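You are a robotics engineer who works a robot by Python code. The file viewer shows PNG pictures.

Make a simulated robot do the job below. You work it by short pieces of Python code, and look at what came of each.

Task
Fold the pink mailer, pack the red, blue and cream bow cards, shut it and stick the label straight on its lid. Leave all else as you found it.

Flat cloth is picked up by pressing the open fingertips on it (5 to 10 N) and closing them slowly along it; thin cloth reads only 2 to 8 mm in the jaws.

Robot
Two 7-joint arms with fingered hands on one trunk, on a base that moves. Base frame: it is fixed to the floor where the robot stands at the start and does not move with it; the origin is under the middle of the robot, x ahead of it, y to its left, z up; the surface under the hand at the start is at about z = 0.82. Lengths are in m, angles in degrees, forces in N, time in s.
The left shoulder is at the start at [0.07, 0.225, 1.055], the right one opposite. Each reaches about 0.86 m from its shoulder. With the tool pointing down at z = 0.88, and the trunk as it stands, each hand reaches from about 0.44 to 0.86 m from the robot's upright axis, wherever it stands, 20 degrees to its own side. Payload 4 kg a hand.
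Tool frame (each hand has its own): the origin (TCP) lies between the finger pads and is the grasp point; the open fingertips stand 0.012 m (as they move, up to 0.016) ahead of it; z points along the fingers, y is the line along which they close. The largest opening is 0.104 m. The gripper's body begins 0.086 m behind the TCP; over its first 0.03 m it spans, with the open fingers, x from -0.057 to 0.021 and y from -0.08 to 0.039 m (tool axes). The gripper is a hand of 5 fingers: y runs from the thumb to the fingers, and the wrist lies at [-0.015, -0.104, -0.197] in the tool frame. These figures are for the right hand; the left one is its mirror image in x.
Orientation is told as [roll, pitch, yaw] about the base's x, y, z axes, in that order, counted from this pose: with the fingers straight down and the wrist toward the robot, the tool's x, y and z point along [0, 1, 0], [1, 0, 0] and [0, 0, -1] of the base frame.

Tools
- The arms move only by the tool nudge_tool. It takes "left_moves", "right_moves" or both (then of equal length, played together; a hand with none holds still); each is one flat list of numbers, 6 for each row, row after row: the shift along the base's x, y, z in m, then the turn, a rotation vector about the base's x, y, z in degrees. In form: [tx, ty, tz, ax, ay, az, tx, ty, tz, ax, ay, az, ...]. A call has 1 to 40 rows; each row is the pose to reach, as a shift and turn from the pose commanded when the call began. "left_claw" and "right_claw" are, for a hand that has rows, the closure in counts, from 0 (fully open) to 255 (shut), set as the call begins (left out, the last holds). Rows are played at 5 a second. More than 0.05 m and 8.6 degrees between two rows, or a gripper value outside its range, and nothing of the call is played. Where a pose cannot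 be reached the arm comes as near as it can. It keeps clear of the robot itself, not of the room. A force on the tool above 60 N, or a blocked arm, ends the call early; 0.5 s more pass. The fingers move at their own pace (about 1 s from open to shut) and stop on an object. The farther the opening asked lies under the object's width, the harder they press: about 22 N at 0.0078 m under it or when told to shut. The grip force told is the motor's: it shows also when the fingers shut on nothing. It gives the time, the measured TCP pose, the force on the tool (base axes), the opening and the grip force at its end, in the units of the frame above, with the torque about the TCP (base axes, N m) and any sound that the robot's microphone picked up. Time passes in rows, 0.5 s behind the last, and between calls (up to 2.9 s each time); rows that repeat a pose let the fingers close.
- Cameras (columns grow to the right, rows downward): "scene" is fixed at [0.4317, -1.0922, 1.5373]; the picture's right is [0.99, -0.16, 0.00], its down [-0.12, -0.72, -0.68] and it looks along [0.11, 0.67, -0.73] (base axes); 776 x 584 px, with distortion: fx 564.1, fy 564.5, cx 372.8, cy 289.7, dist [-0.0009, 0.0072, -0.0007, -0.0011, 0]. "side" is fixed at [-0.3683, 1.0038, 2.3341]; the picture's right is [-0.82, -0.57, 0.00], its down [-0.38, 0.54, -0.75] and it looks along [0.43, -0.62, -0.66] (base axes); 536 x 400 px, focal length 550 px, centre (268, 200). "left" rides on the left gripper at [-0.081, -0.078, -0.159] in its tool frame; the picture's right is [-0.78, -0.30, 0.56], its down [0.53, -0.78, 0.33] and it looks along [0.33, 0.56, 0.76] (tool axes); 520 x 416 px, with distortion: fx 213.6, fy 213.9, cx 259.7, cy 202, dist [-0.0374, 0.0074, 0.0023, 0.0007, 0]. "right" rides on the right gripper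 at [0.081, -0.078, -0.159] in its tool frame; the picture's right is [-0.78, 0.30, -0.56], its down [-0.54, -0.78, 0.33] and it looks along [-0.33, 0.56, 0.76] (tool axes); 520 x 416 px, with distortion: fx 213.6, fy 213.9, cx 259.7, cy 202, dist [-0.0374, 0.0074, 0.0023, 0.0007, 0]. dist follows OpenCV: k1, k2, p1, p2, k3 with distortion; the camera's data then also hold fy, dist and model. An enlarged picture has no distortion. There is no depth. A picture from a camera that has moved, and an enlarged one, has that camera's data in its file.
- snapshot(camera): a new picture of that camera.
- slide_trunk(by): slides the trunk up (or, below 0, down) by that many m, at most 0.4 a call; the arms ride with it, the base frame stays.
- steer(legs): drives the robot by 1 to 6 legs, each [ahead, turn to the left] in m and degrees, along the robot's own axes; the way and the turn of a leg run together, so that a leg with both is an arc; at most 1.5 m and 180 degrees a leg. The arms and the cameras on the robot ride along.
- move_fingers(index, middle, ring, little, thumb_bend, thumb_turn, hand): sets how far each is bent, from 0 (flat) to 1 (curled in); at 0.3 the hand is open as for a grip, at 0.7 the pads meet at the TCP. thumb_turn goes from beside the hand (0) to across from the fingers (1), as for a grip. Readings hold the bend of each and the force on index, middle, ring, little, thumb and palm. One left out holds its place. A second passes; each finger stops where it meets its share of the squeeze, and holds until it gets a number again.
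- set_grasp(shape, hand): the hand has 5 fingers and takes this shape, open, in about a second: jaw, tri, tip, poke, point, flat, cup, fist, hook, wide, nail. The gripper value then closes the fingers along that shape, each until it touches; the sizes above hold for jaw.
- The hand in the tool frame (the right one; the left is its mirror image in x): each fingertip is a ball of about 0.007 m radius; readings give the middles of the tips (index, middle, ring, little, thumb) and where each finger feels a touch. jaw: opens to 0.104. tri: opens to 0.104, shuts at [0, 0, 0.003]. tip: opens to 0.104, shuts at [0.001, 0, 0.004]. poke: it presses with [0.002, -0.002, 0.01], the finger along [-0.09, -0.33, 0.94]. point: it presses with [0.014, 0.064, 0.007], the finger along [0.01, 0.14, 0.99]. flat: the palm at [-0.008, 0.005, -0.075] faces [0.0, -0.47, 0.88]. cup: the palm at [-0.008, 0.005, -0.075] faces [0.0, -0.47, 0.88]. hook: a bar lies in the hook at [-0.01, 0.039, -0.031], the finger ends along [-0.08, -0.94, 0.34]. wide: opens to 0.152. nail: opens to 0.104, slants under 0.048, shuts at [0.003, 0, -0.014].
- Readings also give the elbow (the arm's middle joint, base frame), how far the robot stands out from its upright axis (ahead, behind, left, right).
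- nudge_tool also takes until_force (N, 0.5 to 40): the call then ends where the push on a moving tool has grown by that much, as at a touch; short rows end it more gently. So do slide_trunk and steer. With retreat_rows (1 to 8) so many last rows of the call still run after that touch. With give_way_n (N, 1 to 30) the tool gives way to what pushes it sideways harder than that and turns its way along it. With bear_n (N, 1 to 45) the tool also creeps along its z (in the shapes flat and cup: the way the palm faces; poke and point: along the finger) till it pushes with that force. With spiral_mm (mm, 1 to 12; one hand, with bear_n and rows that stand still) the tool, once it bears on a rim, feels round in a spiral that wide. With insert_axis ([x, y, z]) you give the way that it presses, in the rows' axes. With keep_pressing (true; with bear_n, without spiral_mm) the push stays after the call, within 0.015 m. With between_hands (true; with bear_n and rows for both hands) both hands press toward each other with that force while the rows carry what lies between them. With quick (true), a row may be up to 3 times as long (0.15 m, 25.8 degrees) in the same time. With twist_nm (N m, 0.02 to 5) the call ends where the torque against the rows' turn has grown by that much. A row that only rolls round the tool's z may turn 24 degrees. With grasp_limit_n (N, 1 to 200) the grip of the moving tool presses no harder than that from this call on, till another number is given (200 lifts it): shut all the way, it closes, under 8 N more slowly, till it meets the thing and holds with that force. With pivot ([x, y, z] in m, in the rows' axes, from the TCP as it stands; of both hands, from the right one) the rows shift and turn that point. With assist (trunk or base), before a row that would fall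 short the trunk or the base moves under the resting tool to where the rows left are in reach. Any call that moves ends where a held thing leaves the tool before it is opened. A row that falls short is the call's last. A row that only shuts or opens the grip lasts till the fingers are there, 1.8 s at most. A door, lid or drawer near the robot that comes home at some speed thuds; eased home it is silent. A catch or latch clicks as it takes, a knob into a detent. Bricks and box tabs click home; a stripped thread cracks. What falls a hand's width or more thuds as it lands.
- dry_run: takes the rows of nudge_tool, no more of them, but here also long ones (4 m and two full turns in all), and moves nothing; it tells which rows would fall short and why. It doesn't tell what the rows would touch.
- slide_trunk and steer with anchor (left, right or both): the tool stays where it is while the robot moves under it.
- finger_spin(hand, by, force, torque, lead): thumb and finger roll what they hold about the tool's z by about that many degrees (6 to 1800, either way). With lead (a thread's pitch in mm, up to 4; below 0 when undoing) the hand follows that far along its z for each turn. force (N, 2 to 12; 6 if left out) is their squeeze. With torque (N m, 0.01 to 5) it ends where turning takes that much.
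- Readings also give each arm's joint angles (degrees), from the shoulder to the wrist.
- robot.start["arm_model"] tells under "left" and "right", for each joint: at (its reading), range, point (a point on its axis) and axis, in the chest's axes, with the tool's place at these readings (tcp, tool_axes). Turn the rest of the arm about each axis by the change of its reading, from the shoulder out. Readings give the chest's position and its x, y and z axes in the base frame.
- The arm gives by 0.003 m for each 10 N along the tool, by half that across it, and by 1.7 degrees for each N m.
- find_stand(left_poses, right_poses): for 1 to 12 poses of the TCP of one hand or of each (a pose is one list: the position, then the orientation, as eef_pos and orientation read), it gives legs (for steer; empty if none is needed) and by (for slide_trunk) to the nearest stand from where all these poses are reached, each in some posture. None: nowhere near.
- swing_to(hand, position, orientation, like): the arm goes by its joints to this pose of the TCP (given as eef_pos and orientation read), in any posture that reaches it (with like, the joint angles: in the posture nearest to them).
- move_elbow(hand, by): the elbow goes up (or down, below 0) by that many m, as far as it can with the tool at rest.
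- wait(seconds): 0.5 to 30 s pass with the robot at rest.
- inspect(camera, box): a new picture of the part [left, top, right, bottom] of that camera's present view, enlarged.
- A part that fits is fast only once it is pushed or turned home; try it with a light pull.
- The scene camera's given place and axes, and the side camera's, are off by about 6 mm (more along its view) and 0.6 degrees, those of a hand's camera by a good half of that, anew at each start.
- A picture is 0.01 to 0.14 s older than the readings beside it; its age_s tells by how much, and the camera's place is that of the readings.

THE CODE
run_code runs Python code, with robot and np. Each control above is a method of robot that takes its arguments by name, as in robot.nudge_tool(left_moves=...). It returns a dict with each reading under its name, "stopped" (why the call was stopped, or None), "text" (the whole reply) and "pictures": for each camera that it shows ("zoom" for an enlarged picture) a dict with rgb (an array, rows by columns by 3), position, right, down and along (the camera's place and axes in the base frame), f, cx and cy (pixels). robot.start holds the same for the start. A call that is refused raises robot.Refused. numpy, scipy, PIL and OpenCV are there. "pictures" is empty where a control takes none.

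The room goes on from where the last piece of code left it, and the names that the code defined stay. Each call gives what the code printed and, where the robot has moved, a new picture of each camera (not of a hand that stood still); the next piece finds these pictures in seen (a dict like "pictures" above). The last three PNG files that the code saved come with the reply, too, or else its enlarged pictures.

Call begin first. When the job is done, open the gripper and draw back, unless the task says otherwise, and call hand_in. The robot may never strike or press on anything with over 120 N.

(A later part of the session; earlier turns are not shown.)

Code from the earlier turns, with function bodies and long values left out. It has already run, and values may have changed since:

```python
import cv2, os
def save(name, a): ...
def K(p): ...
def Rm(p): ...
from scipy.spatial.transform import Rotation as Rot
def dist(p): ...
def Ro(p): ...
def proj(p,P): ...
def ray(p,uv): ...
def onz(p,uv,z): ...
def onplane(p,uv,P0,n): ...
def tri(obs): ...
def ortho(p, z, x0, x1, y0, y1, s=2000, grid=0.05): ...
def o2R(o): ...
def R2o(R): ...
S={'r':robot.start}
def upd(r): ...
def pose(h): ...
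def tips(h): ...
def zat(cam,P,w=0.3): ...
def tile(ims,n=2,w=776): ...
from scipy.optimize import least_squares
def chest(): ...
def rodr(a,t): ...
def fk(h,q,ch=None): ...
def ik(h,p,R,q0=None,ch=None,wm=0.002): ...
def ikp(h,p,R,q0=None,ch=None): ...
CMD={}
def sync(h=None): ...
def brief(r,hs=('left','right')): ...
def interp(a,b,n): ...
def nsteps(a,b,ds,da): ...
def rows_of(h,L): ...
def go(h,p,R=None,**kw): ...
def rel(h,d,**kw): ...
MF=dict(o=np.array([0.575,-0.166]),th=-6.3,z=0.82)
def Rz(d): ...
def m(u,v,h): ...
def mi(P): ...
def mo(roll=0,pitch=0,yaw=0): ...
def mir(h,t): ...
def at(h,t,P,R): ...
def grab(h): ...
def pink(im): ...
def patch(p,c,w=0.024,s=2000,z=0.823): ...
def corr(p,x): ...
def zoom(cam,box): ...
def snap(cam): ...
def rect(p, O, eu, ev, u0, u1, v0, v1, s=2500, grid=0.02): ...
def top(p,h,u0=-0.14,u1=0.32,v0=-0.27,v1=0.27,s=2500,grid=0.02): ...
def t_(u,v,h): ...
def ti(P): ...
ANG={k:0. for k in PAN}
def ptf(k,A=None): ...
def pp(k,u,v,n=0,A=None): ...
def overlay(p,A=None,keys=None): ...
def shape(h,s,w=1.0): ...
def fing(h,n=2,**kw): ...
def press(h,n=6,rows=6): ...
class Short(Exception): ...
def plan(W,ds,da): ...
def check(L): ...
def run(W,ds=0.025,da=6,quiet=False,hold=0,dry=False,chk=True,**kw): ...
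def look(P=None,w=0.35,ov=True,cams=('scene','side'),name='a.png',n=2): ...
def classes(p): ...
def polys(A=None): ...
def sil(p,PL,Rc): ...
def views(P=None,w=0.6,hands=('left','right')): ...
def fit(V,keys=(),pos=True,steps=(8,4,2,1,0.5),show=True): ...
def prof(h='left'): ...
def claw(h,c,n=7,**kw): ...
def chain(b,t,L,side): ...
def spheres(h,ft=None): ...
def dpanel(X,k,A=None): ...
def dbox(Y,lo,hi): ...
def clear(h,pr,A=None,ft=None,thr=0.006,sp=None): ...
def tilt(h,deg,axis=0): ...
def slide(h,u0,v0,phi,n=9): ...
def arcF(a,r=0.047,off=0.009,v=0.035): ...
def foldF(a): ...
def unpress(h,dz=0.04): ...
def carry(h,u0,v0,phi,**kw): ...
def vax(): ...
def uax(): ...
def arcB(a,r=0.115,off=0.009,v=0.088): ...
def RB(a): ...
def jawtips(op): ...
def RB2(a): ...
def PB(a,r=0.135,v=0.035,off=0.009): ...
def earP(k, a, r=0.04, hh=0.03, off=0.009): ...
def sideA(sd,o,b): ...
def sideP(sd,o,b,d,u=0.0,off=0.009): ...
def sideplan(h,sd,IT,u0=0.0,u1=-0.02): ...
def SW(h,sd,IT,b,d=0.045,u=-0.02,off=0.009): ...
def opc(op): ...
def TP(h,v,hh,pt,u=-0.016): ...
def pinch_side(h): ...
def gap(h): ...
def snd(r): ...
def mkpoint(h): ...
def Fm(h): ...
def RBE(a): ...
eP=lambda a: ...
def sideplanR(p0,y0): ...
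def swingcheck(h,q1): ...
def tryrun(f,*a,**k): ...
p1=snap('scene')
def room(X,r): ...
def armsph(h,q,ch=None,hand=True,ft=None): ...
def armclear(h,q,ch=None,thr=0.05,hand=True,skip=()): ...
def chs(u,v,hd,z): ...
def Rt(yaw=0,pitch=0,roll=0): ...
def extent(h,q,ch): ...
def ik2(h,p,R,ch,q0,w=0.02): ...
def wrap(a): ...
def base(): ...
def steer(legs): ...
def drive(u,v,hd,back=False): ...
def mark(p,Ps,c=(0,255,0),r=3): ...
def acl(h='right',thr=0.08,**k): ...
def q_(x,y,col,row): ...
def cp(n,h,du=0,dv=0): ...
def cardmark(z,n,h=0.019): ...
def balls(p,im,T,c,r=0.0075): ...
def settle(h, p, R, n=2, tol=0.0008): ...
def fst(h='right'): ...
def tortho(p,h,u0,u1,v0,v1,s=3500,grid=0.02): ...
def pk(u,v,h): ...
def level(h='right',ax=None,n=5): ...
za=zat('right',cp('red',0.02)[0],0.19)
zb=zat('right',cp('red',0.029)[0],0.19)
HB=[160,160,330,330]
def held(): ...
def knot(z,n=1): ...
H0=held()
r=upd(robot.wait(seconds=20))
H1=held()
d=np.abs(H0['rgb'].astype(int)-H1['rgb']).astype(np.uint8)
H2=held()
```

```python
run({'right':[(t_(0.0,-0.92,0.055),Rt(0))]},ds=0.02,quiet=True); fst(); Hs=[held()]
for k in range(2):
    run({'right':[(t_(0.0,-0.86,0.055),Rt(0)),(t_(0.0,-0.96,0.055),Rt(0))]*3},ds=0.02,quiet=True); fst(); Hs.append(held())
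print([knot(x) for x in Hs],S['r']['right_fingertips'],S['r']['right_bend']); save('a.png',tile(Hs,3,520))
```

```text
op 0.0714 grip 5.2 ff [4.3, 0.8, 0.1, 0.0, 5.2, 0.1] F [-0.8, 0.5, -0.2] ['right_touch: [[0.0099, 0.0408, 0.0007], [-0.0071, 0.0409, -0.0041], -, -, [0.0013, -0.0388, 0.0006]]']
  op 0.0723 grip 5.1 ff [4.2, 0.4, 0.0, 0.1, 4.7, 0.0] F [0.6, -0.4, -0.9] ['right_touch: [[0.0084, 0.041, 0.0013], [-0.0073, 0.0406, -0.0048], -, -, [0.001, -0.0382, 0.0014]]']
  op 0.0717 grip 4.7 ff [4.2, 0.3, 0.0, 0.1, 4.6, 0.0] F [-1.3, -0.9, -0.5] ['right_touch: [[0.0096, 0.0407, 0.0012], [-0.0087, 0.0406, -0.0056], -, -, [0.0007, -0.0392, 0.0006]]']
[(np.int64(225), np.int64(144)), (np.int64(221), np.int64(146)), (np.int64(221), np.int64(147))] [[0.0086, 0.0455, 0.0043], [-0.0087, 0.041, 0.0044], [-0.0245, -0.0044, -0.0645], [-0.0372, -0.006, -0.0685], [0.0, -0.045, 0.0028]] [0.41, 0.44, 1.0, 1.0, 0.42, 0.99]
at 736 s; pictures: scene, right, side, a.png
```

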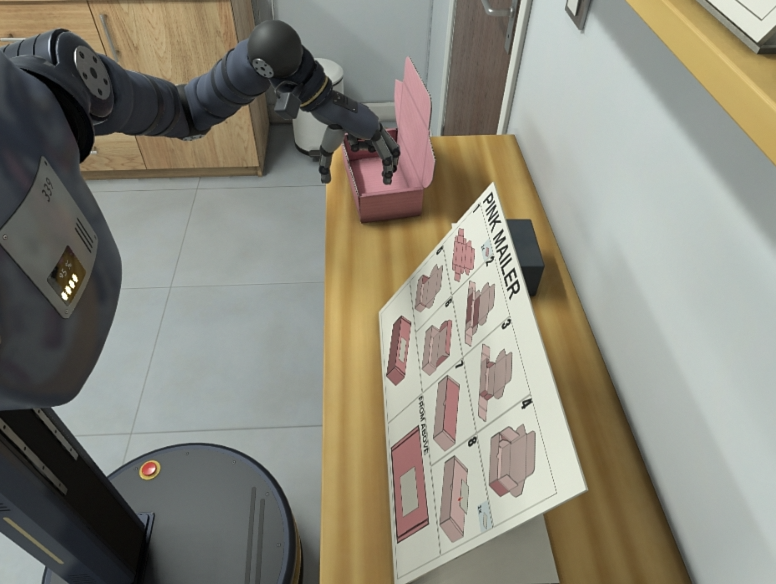

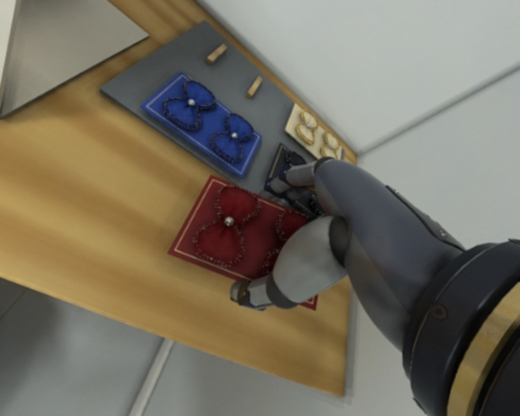

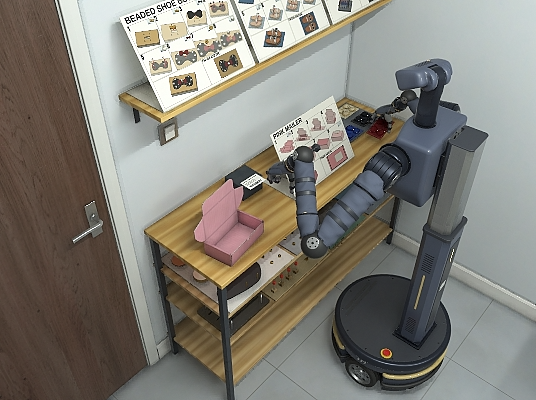

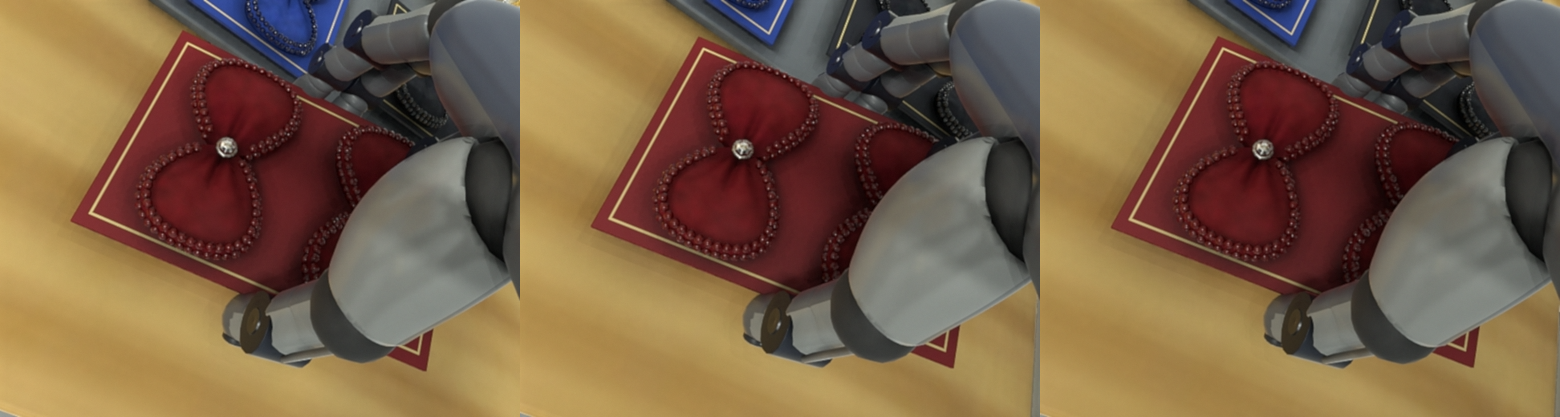

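```python
def rb(x,y,z,yaw=0):
    b,h=base(); P=np.r_[b,0]+Rz(h)@np.array([x,y,z]); return P,Rz(h)@o2R([0,0,yaw])
def leave_cards():
    run({'right':[(t_(-0.03,-0.88,0.17),Rt(0))]},ds=0.02,quiet=True)
    steer([[-0.15,0]])
    run({'right':[rb(0.45,-0.26,0.99,0)],'left':[rb(0.45,0.22,1.0,-5)]},ds=0.02,quiet=True)
    print(S['r']['stands out'],S['r']['left_elbow'],S['r']['right_elbow'],S['r']['chest position']); fst()
leave_cards()
```

```text
base [-0.084  -0.6037] -4.8 table [-0.604 -0.505] stopped None
  off right 0.0032 0.4
[0.523, 0.27, 0.531, 0.532] [0.1668, -0.1695, 1.0138] [0.057, -1.0719, 0.9954] [-0.0827, -0.6044, 1.2058]
  op 0.0716 grip 4.9 ff [4.1, 0.4, 0.0, 0.0, 4.5, 0.1] F [1.0, -0.3, 0.0] ['right_touch: [[0.0087, 0.0411, -0.0005], -, -, -, [0.0012, -0.0384, 0.0012]]']
at 742 s; pictures: scene, right, left, side
```

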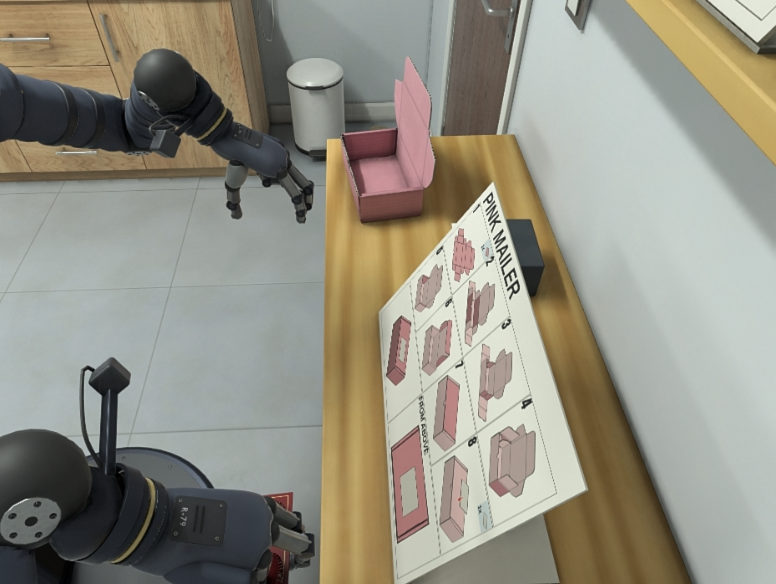

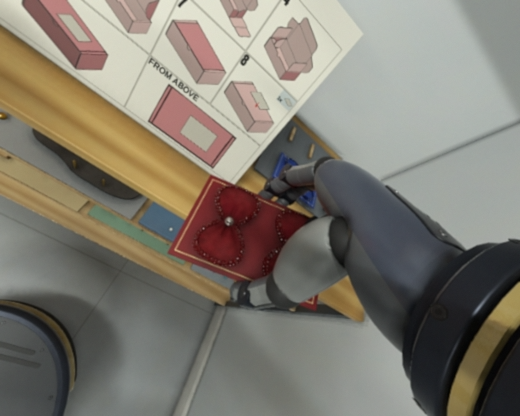

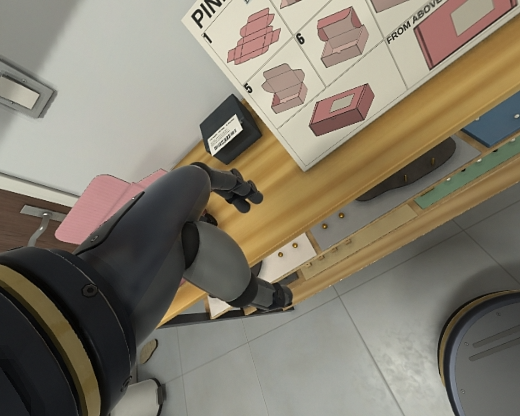

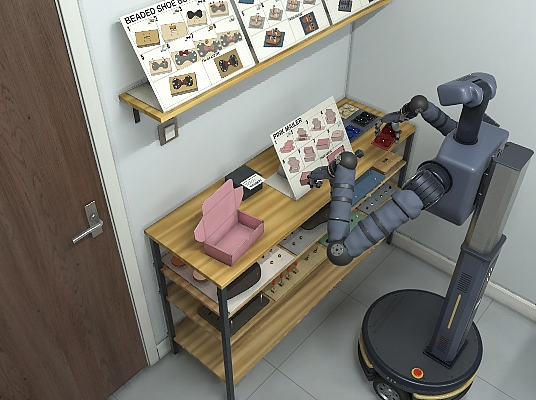

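```python
upd(robot.move_elbow(hand='left',by=-0.3)); sync(); print(S['r']['stands out'])
drive(-0.60,0.13,-6.3); fst(); print(knot(held()))
print(m(0,0,0),ti(m(0,0,0)))
```

```text
[0.523, 0.27, 0.442, 0.532]
base [-0.0832 -0.6045] 81.8 table [-0.603 -0.505] stopped None
base [0.0044 0.0375] 82.4 table [-0.586  0.142] stopped None
base [0.0083 0.0358] -5.8 table [-0.582  0.141] stopped None
  op 0.0715 grip 5.2 ff [3.9, 0.3, 0.2, 0.0, 4.2, 0.0] F [0.9, 0.0, -0.1] ['right_touch: [[0.0086, 0.0413, -0.0001], -, -, -, [0.0002, -0.0395, 0.0013]]']
(np.int64(221), np.int64(149))
[ 0.5961 -0.1456  0.82  ] [0.0219 0.0252 0.    ]
at 755 s; pictures: scene, right, left, side, 976_zoom.png
```

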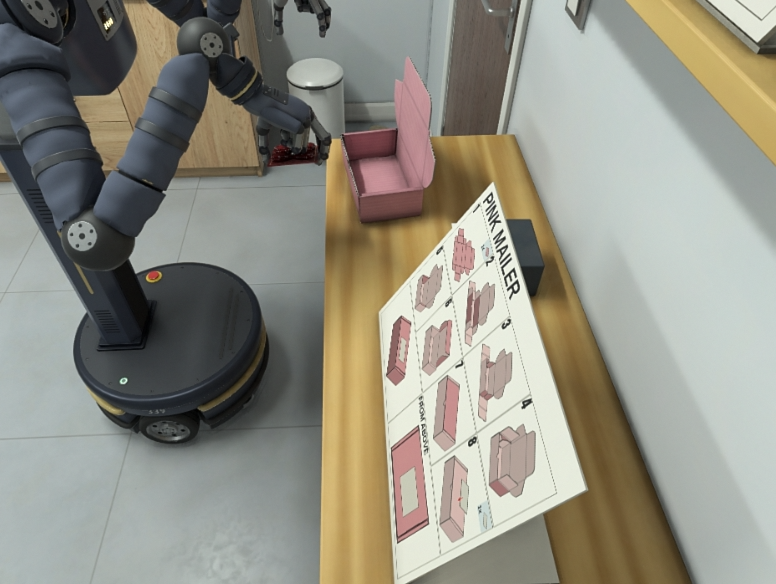

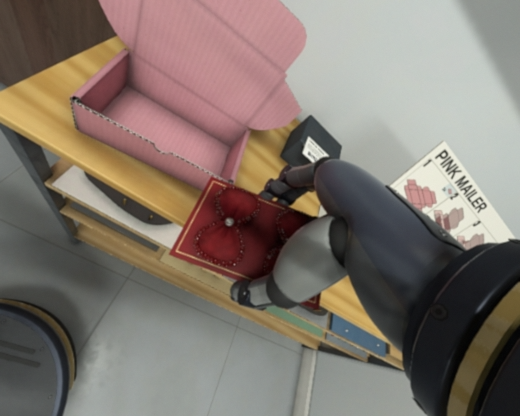

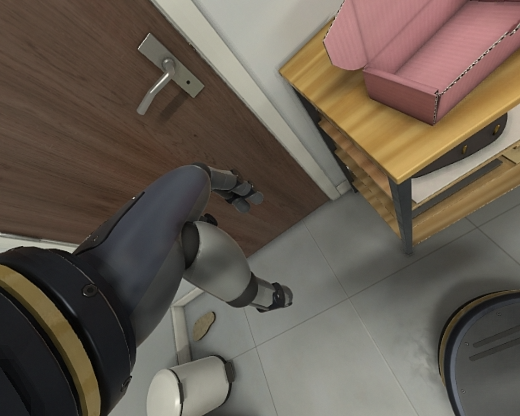

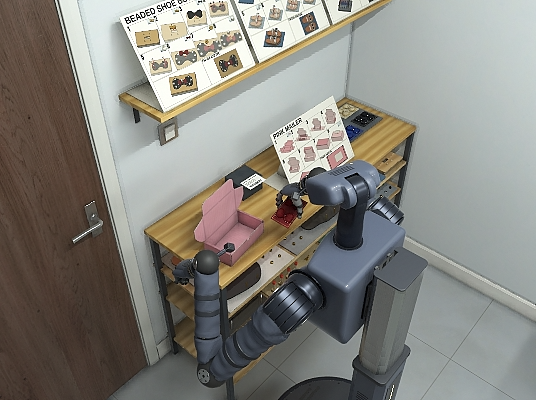

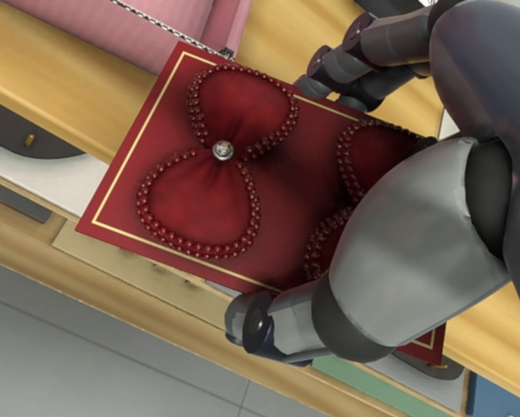

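```python
run({'right':[(m(-0.06,-0.03,0.15),mo()),(m(-0.015,0.0,0.12),mo())]},ds=0.02); fst()
V_=views(m(0,0,0.07),0.36,hands=('right',))
print(ANG)
Hz=held(); save('b.png',tile([Hz],1,1040))
save('a.png',tile([overlay(p) for p in (V_.values() if isinstance(V_,dict) else V_)],2,760))
```

```text
right [ 0.582  -0.1472  0.9382] [-0.2, 0.5, 2.0] F [-0.3, 0.7, -0.3] ff [3.8, 0.2, 0.0, 0.0, 4.1, 0.0] op 0.0714 q [42, 22, -36, 103, 25, -91, 31]
  op 0.0714 grip 5.0 ff [3.8, 0.2, 0.0, 0.0, 4.1, 0.0] F [-0.3, 0.7, -0.3] ['right_touch: [[0.0083, 0.0401, 0.0006], -, -, -, [0.0001, -0.0387, 0.0006]]']
{'base': 0.0, 'F': 86, 'B': 88.0, 'lid': 0, 'tuck': 0.0, 'eFL': 90, 'eBL': 92, 'dL': 0, 'oL': 90, 'sL': 90, 'iL': 90, 'eFR': 90, 'eBR': 90, 'dR': 0.0, 'oR': 90, 'sR': 90, 'iR': 90}
at 757 s; pictures: scene, right, side, b.png, a.png
```

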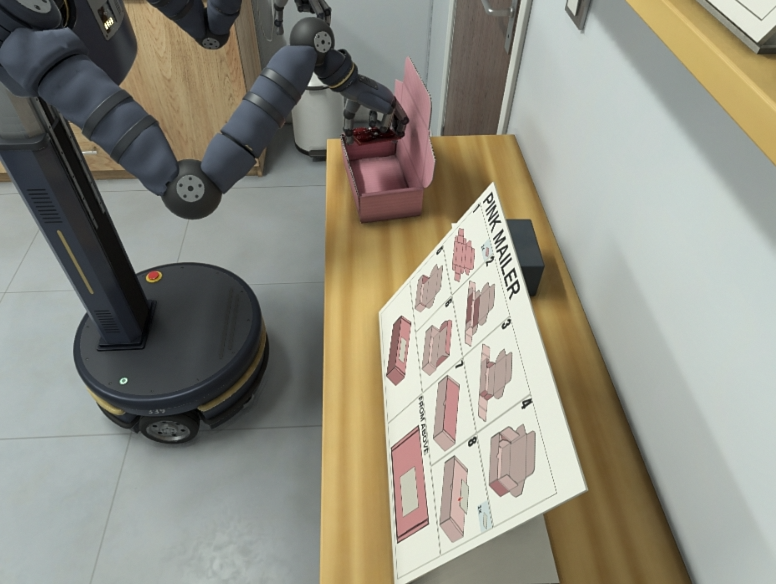

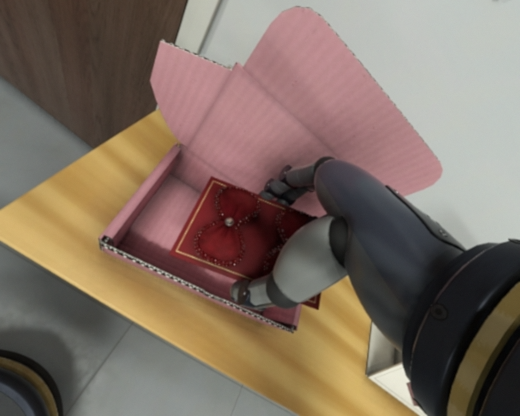

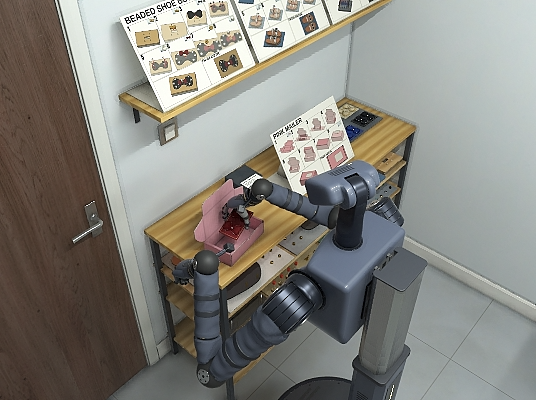

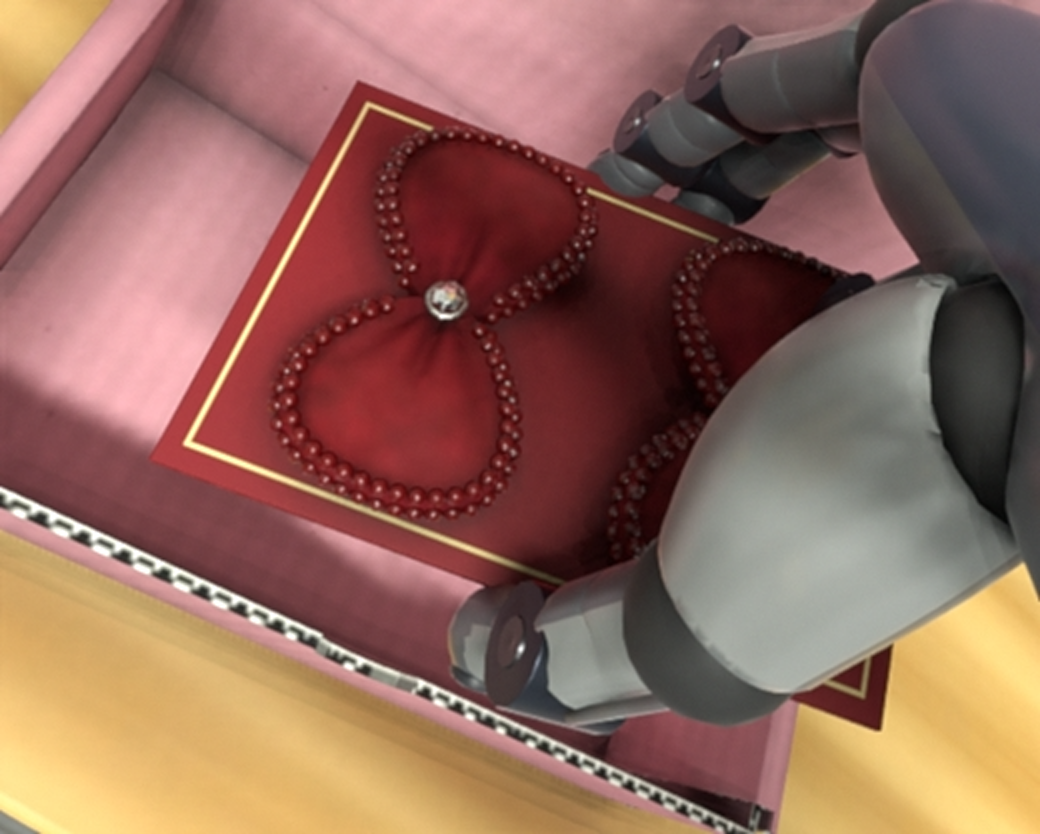

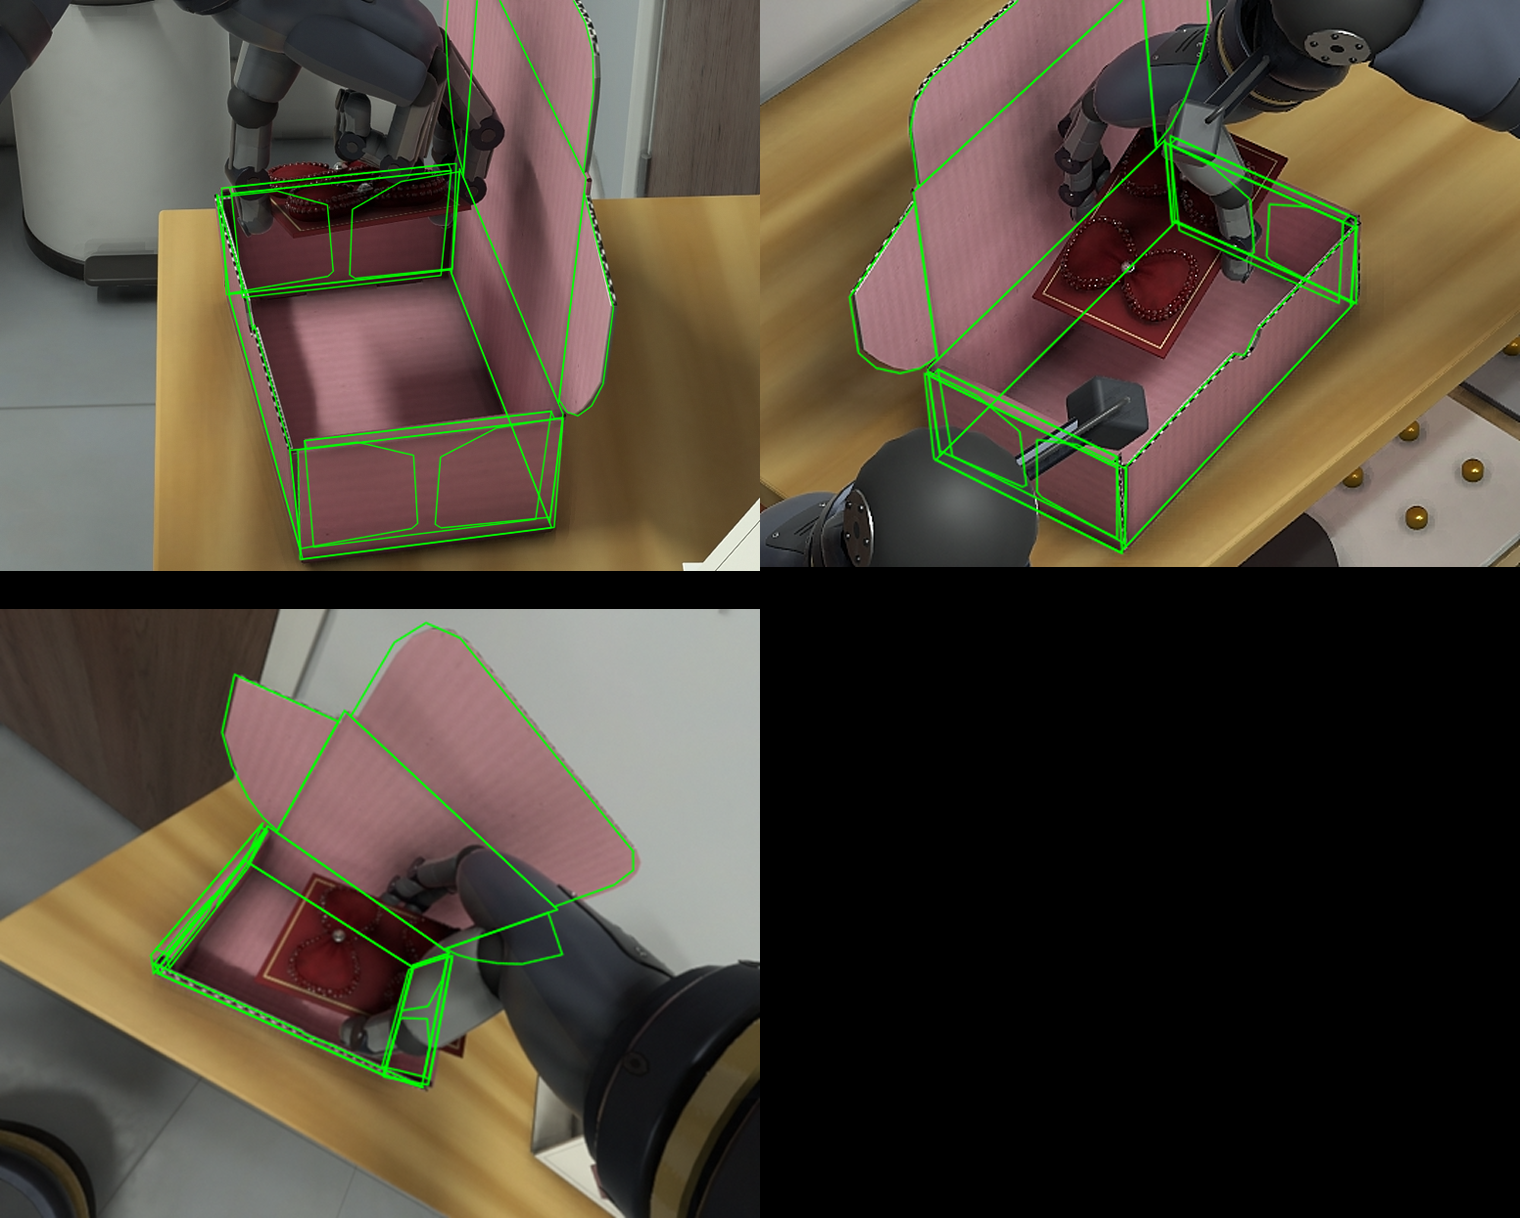

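```python
CP=dict(BL=(.04,.0625,0),FL=(-.04,.0625,0),FR=(-.04,-.0625,0),BR=(.04,-.0625,0),kL=(0,.029,.008),kR=(0,-.029,.008))
def cardfit(obs):
    p0,R0_=pose('right'); Rm=Rz(MF['th'])
    def f(x):
        R=Rm@Rot.from_rotvec(x[3:]).as_matrix(); return np.concatenate([proj(p,p0+x[:3]+R@np.array(CP[k]))[0]-uv for p,k,uv in obs])
    s=least_squares(f,np.zeros(6),x_scale=[.01]*3+[.1]*3); x=s.x
    R=Rm@Rot.from_rotvec(x[3:]).as_matrix(); c=p0+x[:3]
    print('centre',(mi(c)*1000).round(1),'rpy',Rot.from_rotvec(x[3:]).as_euler('xyz',degrees=True).round(1),'res',np.abs(s.fun).max().round(1))
    for k in ('BL','FL','FR','BR'): print('  ',k,(mi(c+R@np.array(CP[k]))*1000).round(0))
    return c,R
c,Rc=cardfit([(Hz,'BL',(179,40)),(Hz,'FL',(75,230)),(Hz,'FR',(441,365)),(Hz,'kL',(223,150)),(V_[1],'BL',((1033-760)*536/760,296*536/760)),(V_[1],'FL',((1166-760)*536/760,358*536/760)),(V_[1],'FR',((1288-760)*536/760,159*536/760))])
print((mi(tips('right'))*1000).round(1))
```

```text
centre [-14.3  -0.4 121.7] rpy [-23.2  -3.4   2.3] res 2.8
   BL [ 25.  59. 100.]
   FL [-55.  55.  95.]
   FR [-53. -60. 144.]
   BR [ 26. -56. 149.]
[[ 29.8   6.9 113.5]
 [ 25.6 -10.2 113.7]
 [-18.  -25.3 182.8]
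 [-19.6 -38.  186.9]
 [-60.1  -0.3 115.7]]
at 757 s; pictures: none, as the robot has not moved
```

```python
R=mo(0,0,-2)
run({'right':[(m(-0.004,-0.002,0.10),R)]},ds=0.01,quiet=True); settle('right',m(-0.003,-0.002,0.10),R)
r=tryrun(run,{'right':[(m(-0.003,-0.002,0.022),R)]},ds=0.004,until_force=2.0); fst(); print((mi(pose('right')[0])*1000).round(1))
V_=views(m(0,0,0.05),0.26,hands=())+[held()]
save('a.png',tile(V_,2,760))
```

```text
settled [ 1.3 -0.  -0.6]
STOPPED: stopped in row 17 (right hand): the force on the tool changed by as much as was asked; the commanded pose now lies on the row's line, as far along as the tool got
  right [ 0.5921 -0.1484  0.8602] [0.2, 0.1, -0.1] F [1.1, 0.4, -0.2] ff [4.1, 1.7, 0.0, 0.0, 6.2, 0.0] op 0.0712 q [36, 21, -38, 95, 19, -79, 32]
  op 0.0712 grip 5.2 ff [4.1, 1.7, 0.0, 0.0, 6.2, 0.0] F [1.1, 0.4, -0.2] ['right_touch: [[0.0096, 0.0412, -0.0006], [-0.0099, 0.0654, -0.0369], -, -, [0.0005, -0.0391, 0.0009]]']
[-4.1 -2.6 40.2]
at 764 s; pictures: scene, right, side, a.png
```

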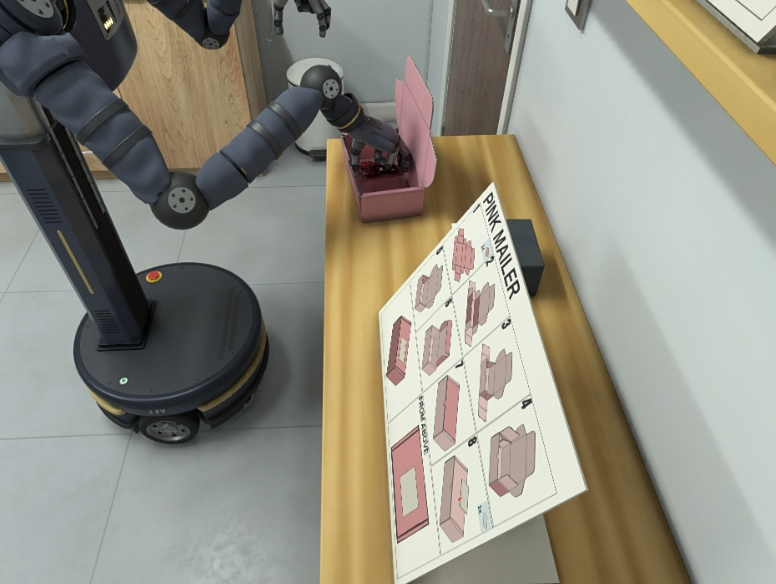

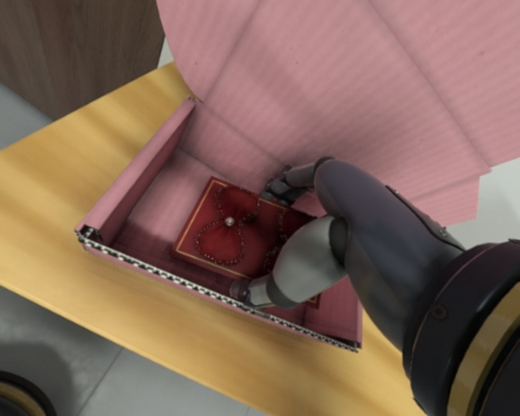

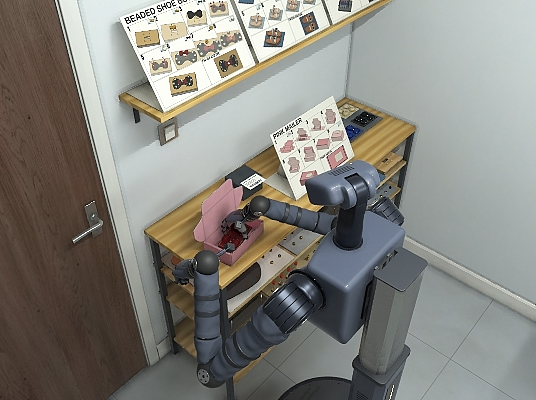

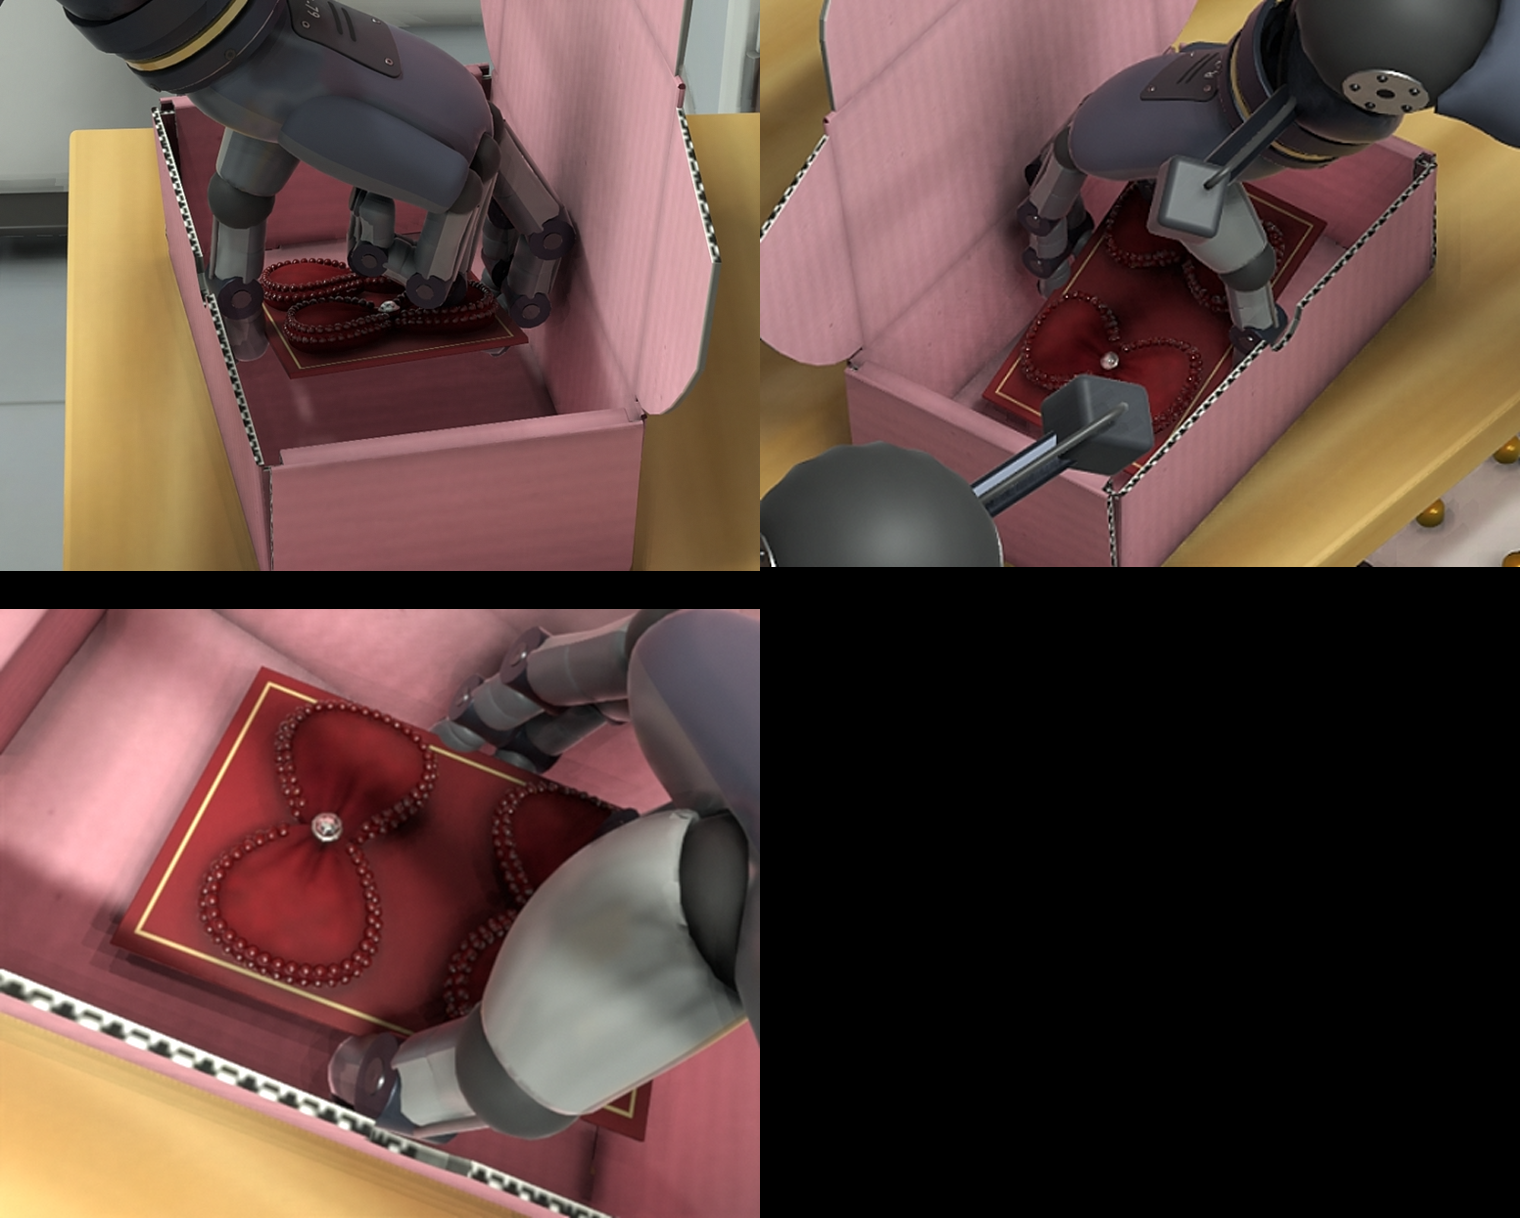

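```python
sync(); r=tryrun(rel,'right',[0,0,-0.011],ds=0.003,until_force=3.0); fst(); print((mi(pose('right')[0])*1000).round(1))
r=claw('right',opc(0.084),8); fst(); print(r['stopped'],r['right_fingertips']); brief(r,['right'])
V_=views(m(0,0,0.05),0.26,hands=())+[held()]
save('a.png',tile(V_,2,760))
```

```text
STOPPED: stopped in row 3 (right hand): the force on the tool changed by as much as was asked; the commanded pose now lies on the row's line, as far along as the tool got
  right [ 0.594  -0.1484  0.8581] [0.1, 0.1, -0.1] F [-0.8, -0.5, -1.1] ff [4.1, 1.9, 0.1, 0.0, 6.3, 0.1] op 0.0708 q [36, 21, -38, 95, 19, -79, 32]
  op 0.0708 grip 4.6 ff [4.1, 1.9, 0.1, 0.0, 6.3, 0.1] F [-0.8, -0.5, -1.1] ['right_touch: [[0.0093, 0.0403, 0.0006], [-0.0094, 0.0657, -0.0373], -, -, [-0.0003, -0.0379, 0.0001]]']
[-2.2 -2.7 38.1]
  op 0.0835 grip 0.1 ff [0.0, 5.2, 0.0, 0.0, 5.1, 0.0] F [0.5, -0.5, -1.1] ['right_touch: [-, [-0.0079, 0.0656, -0.0093], -, -, [0.0017, -0.0594, -0.0142]]']
None [[0.0076, 0.0482, 0.0046], [-0.0091, 0.0494, 0.0044], [-0.0253, -0.0079, -0.0565], [-0.0358, -0.0072, -0.0622], [-0.0001, -0.0492, 0.0025]]
  right [ 0.5941 -0.1484  0.8584] [0.2, 0.1, -0.1] F [-0.01, 0.07, -0.52] ff [0.0, 5.2, 0.0, 0.0, 5.1, 0.0] op 0.0835 q [36, 21, -38, 95, 19, -79, 32]
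at 767 s; pictures: scene, right, side, a.png
```

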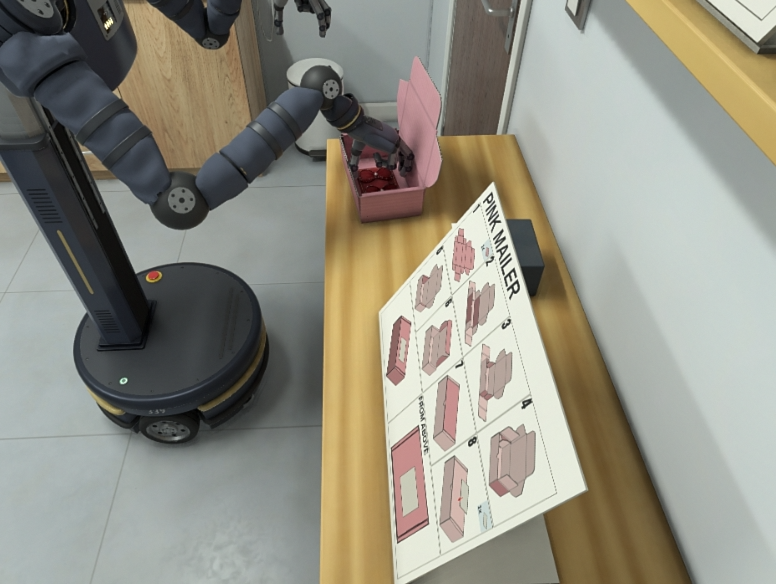

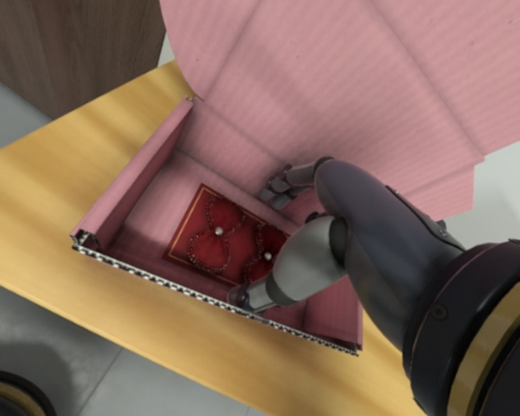

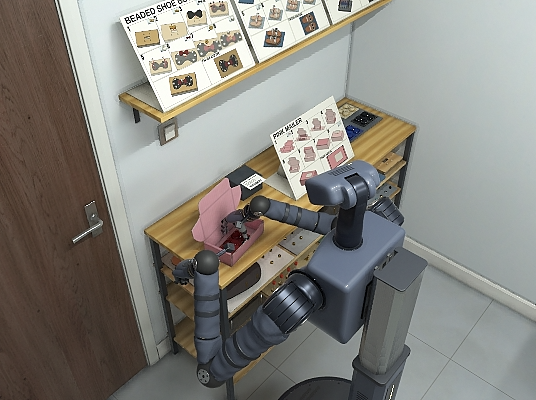

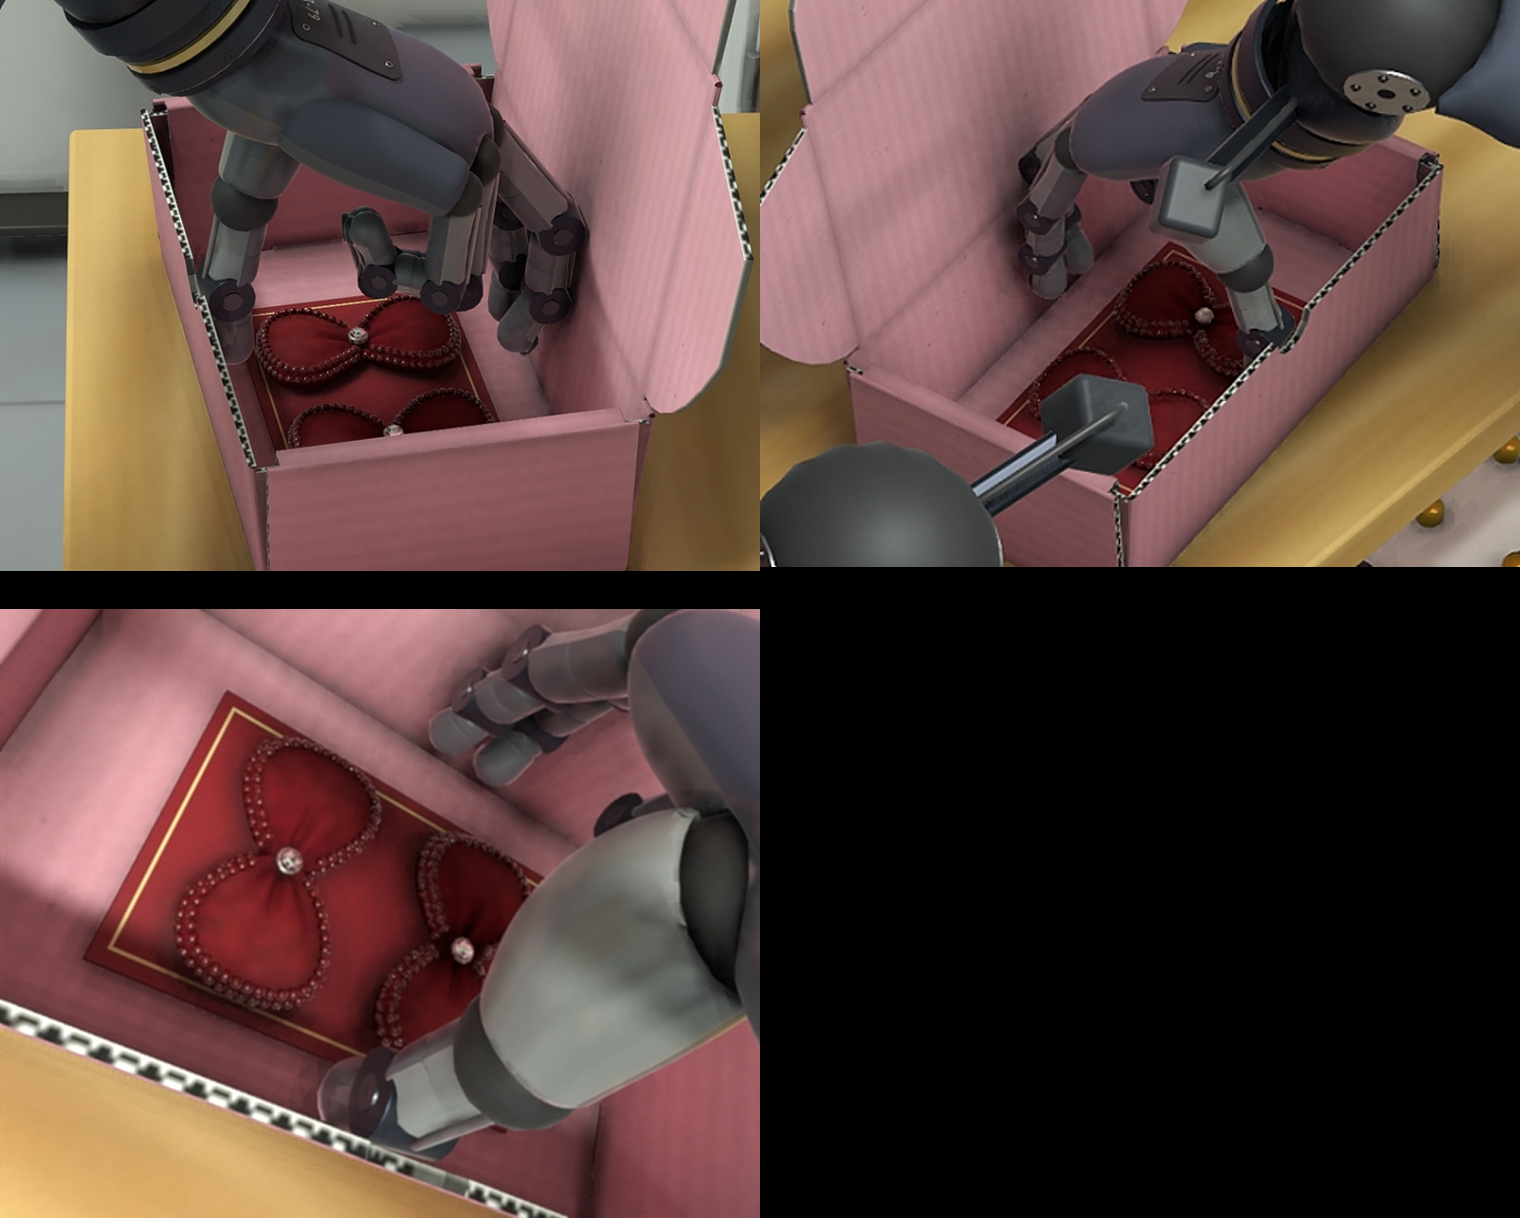

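```python
r=claw('right',opc(0.04),8); fst(); sync()
tryrun(run,{'right':[(m(-0.01,-0.002,0.05),R),(m(-0.015,-0.002,0.10),R),(m(-0.08,-0.05,0.15),R)]},ds=0.015)
V_=views(m(0.01,0,0.09),0.40,hands=('right',))
fit(V_,keys=('F','B','lid'),pos=True,steps=(2,1,0.5))
```

```text
op 0.0406 grip 0.1 ff [0.0, 0.1, 0.0, 0.0, 0.2, 0.0] F [-0.2, 0.3, -0.2] []
  right [ 0.5169 -0.1999  0.9697] [-0.3, -0.2, 0.3] F [-0.8, -0.5, 0.2] ff [0.1, 0.0, 0.0, 0.0, 0.1, 0.0] op 0.0404 q [36, 31, -27, 119, 30, -98, 32]
pose [ 0.5951 -0.1466] 2.9 table uv [0.0211 0.0241] {'F': 84, 'B': 86, 'lid': -3, 'eFL': 90, 'eBL': 92, 'oL': 90, 'sL': 90, 'iL': 90, 'eFR': 90, 'eBR': 90, 'oR': 90, 'sR': 90, 'iR': 90}
at 772 s; pictures: scene, right, side, a.png
```

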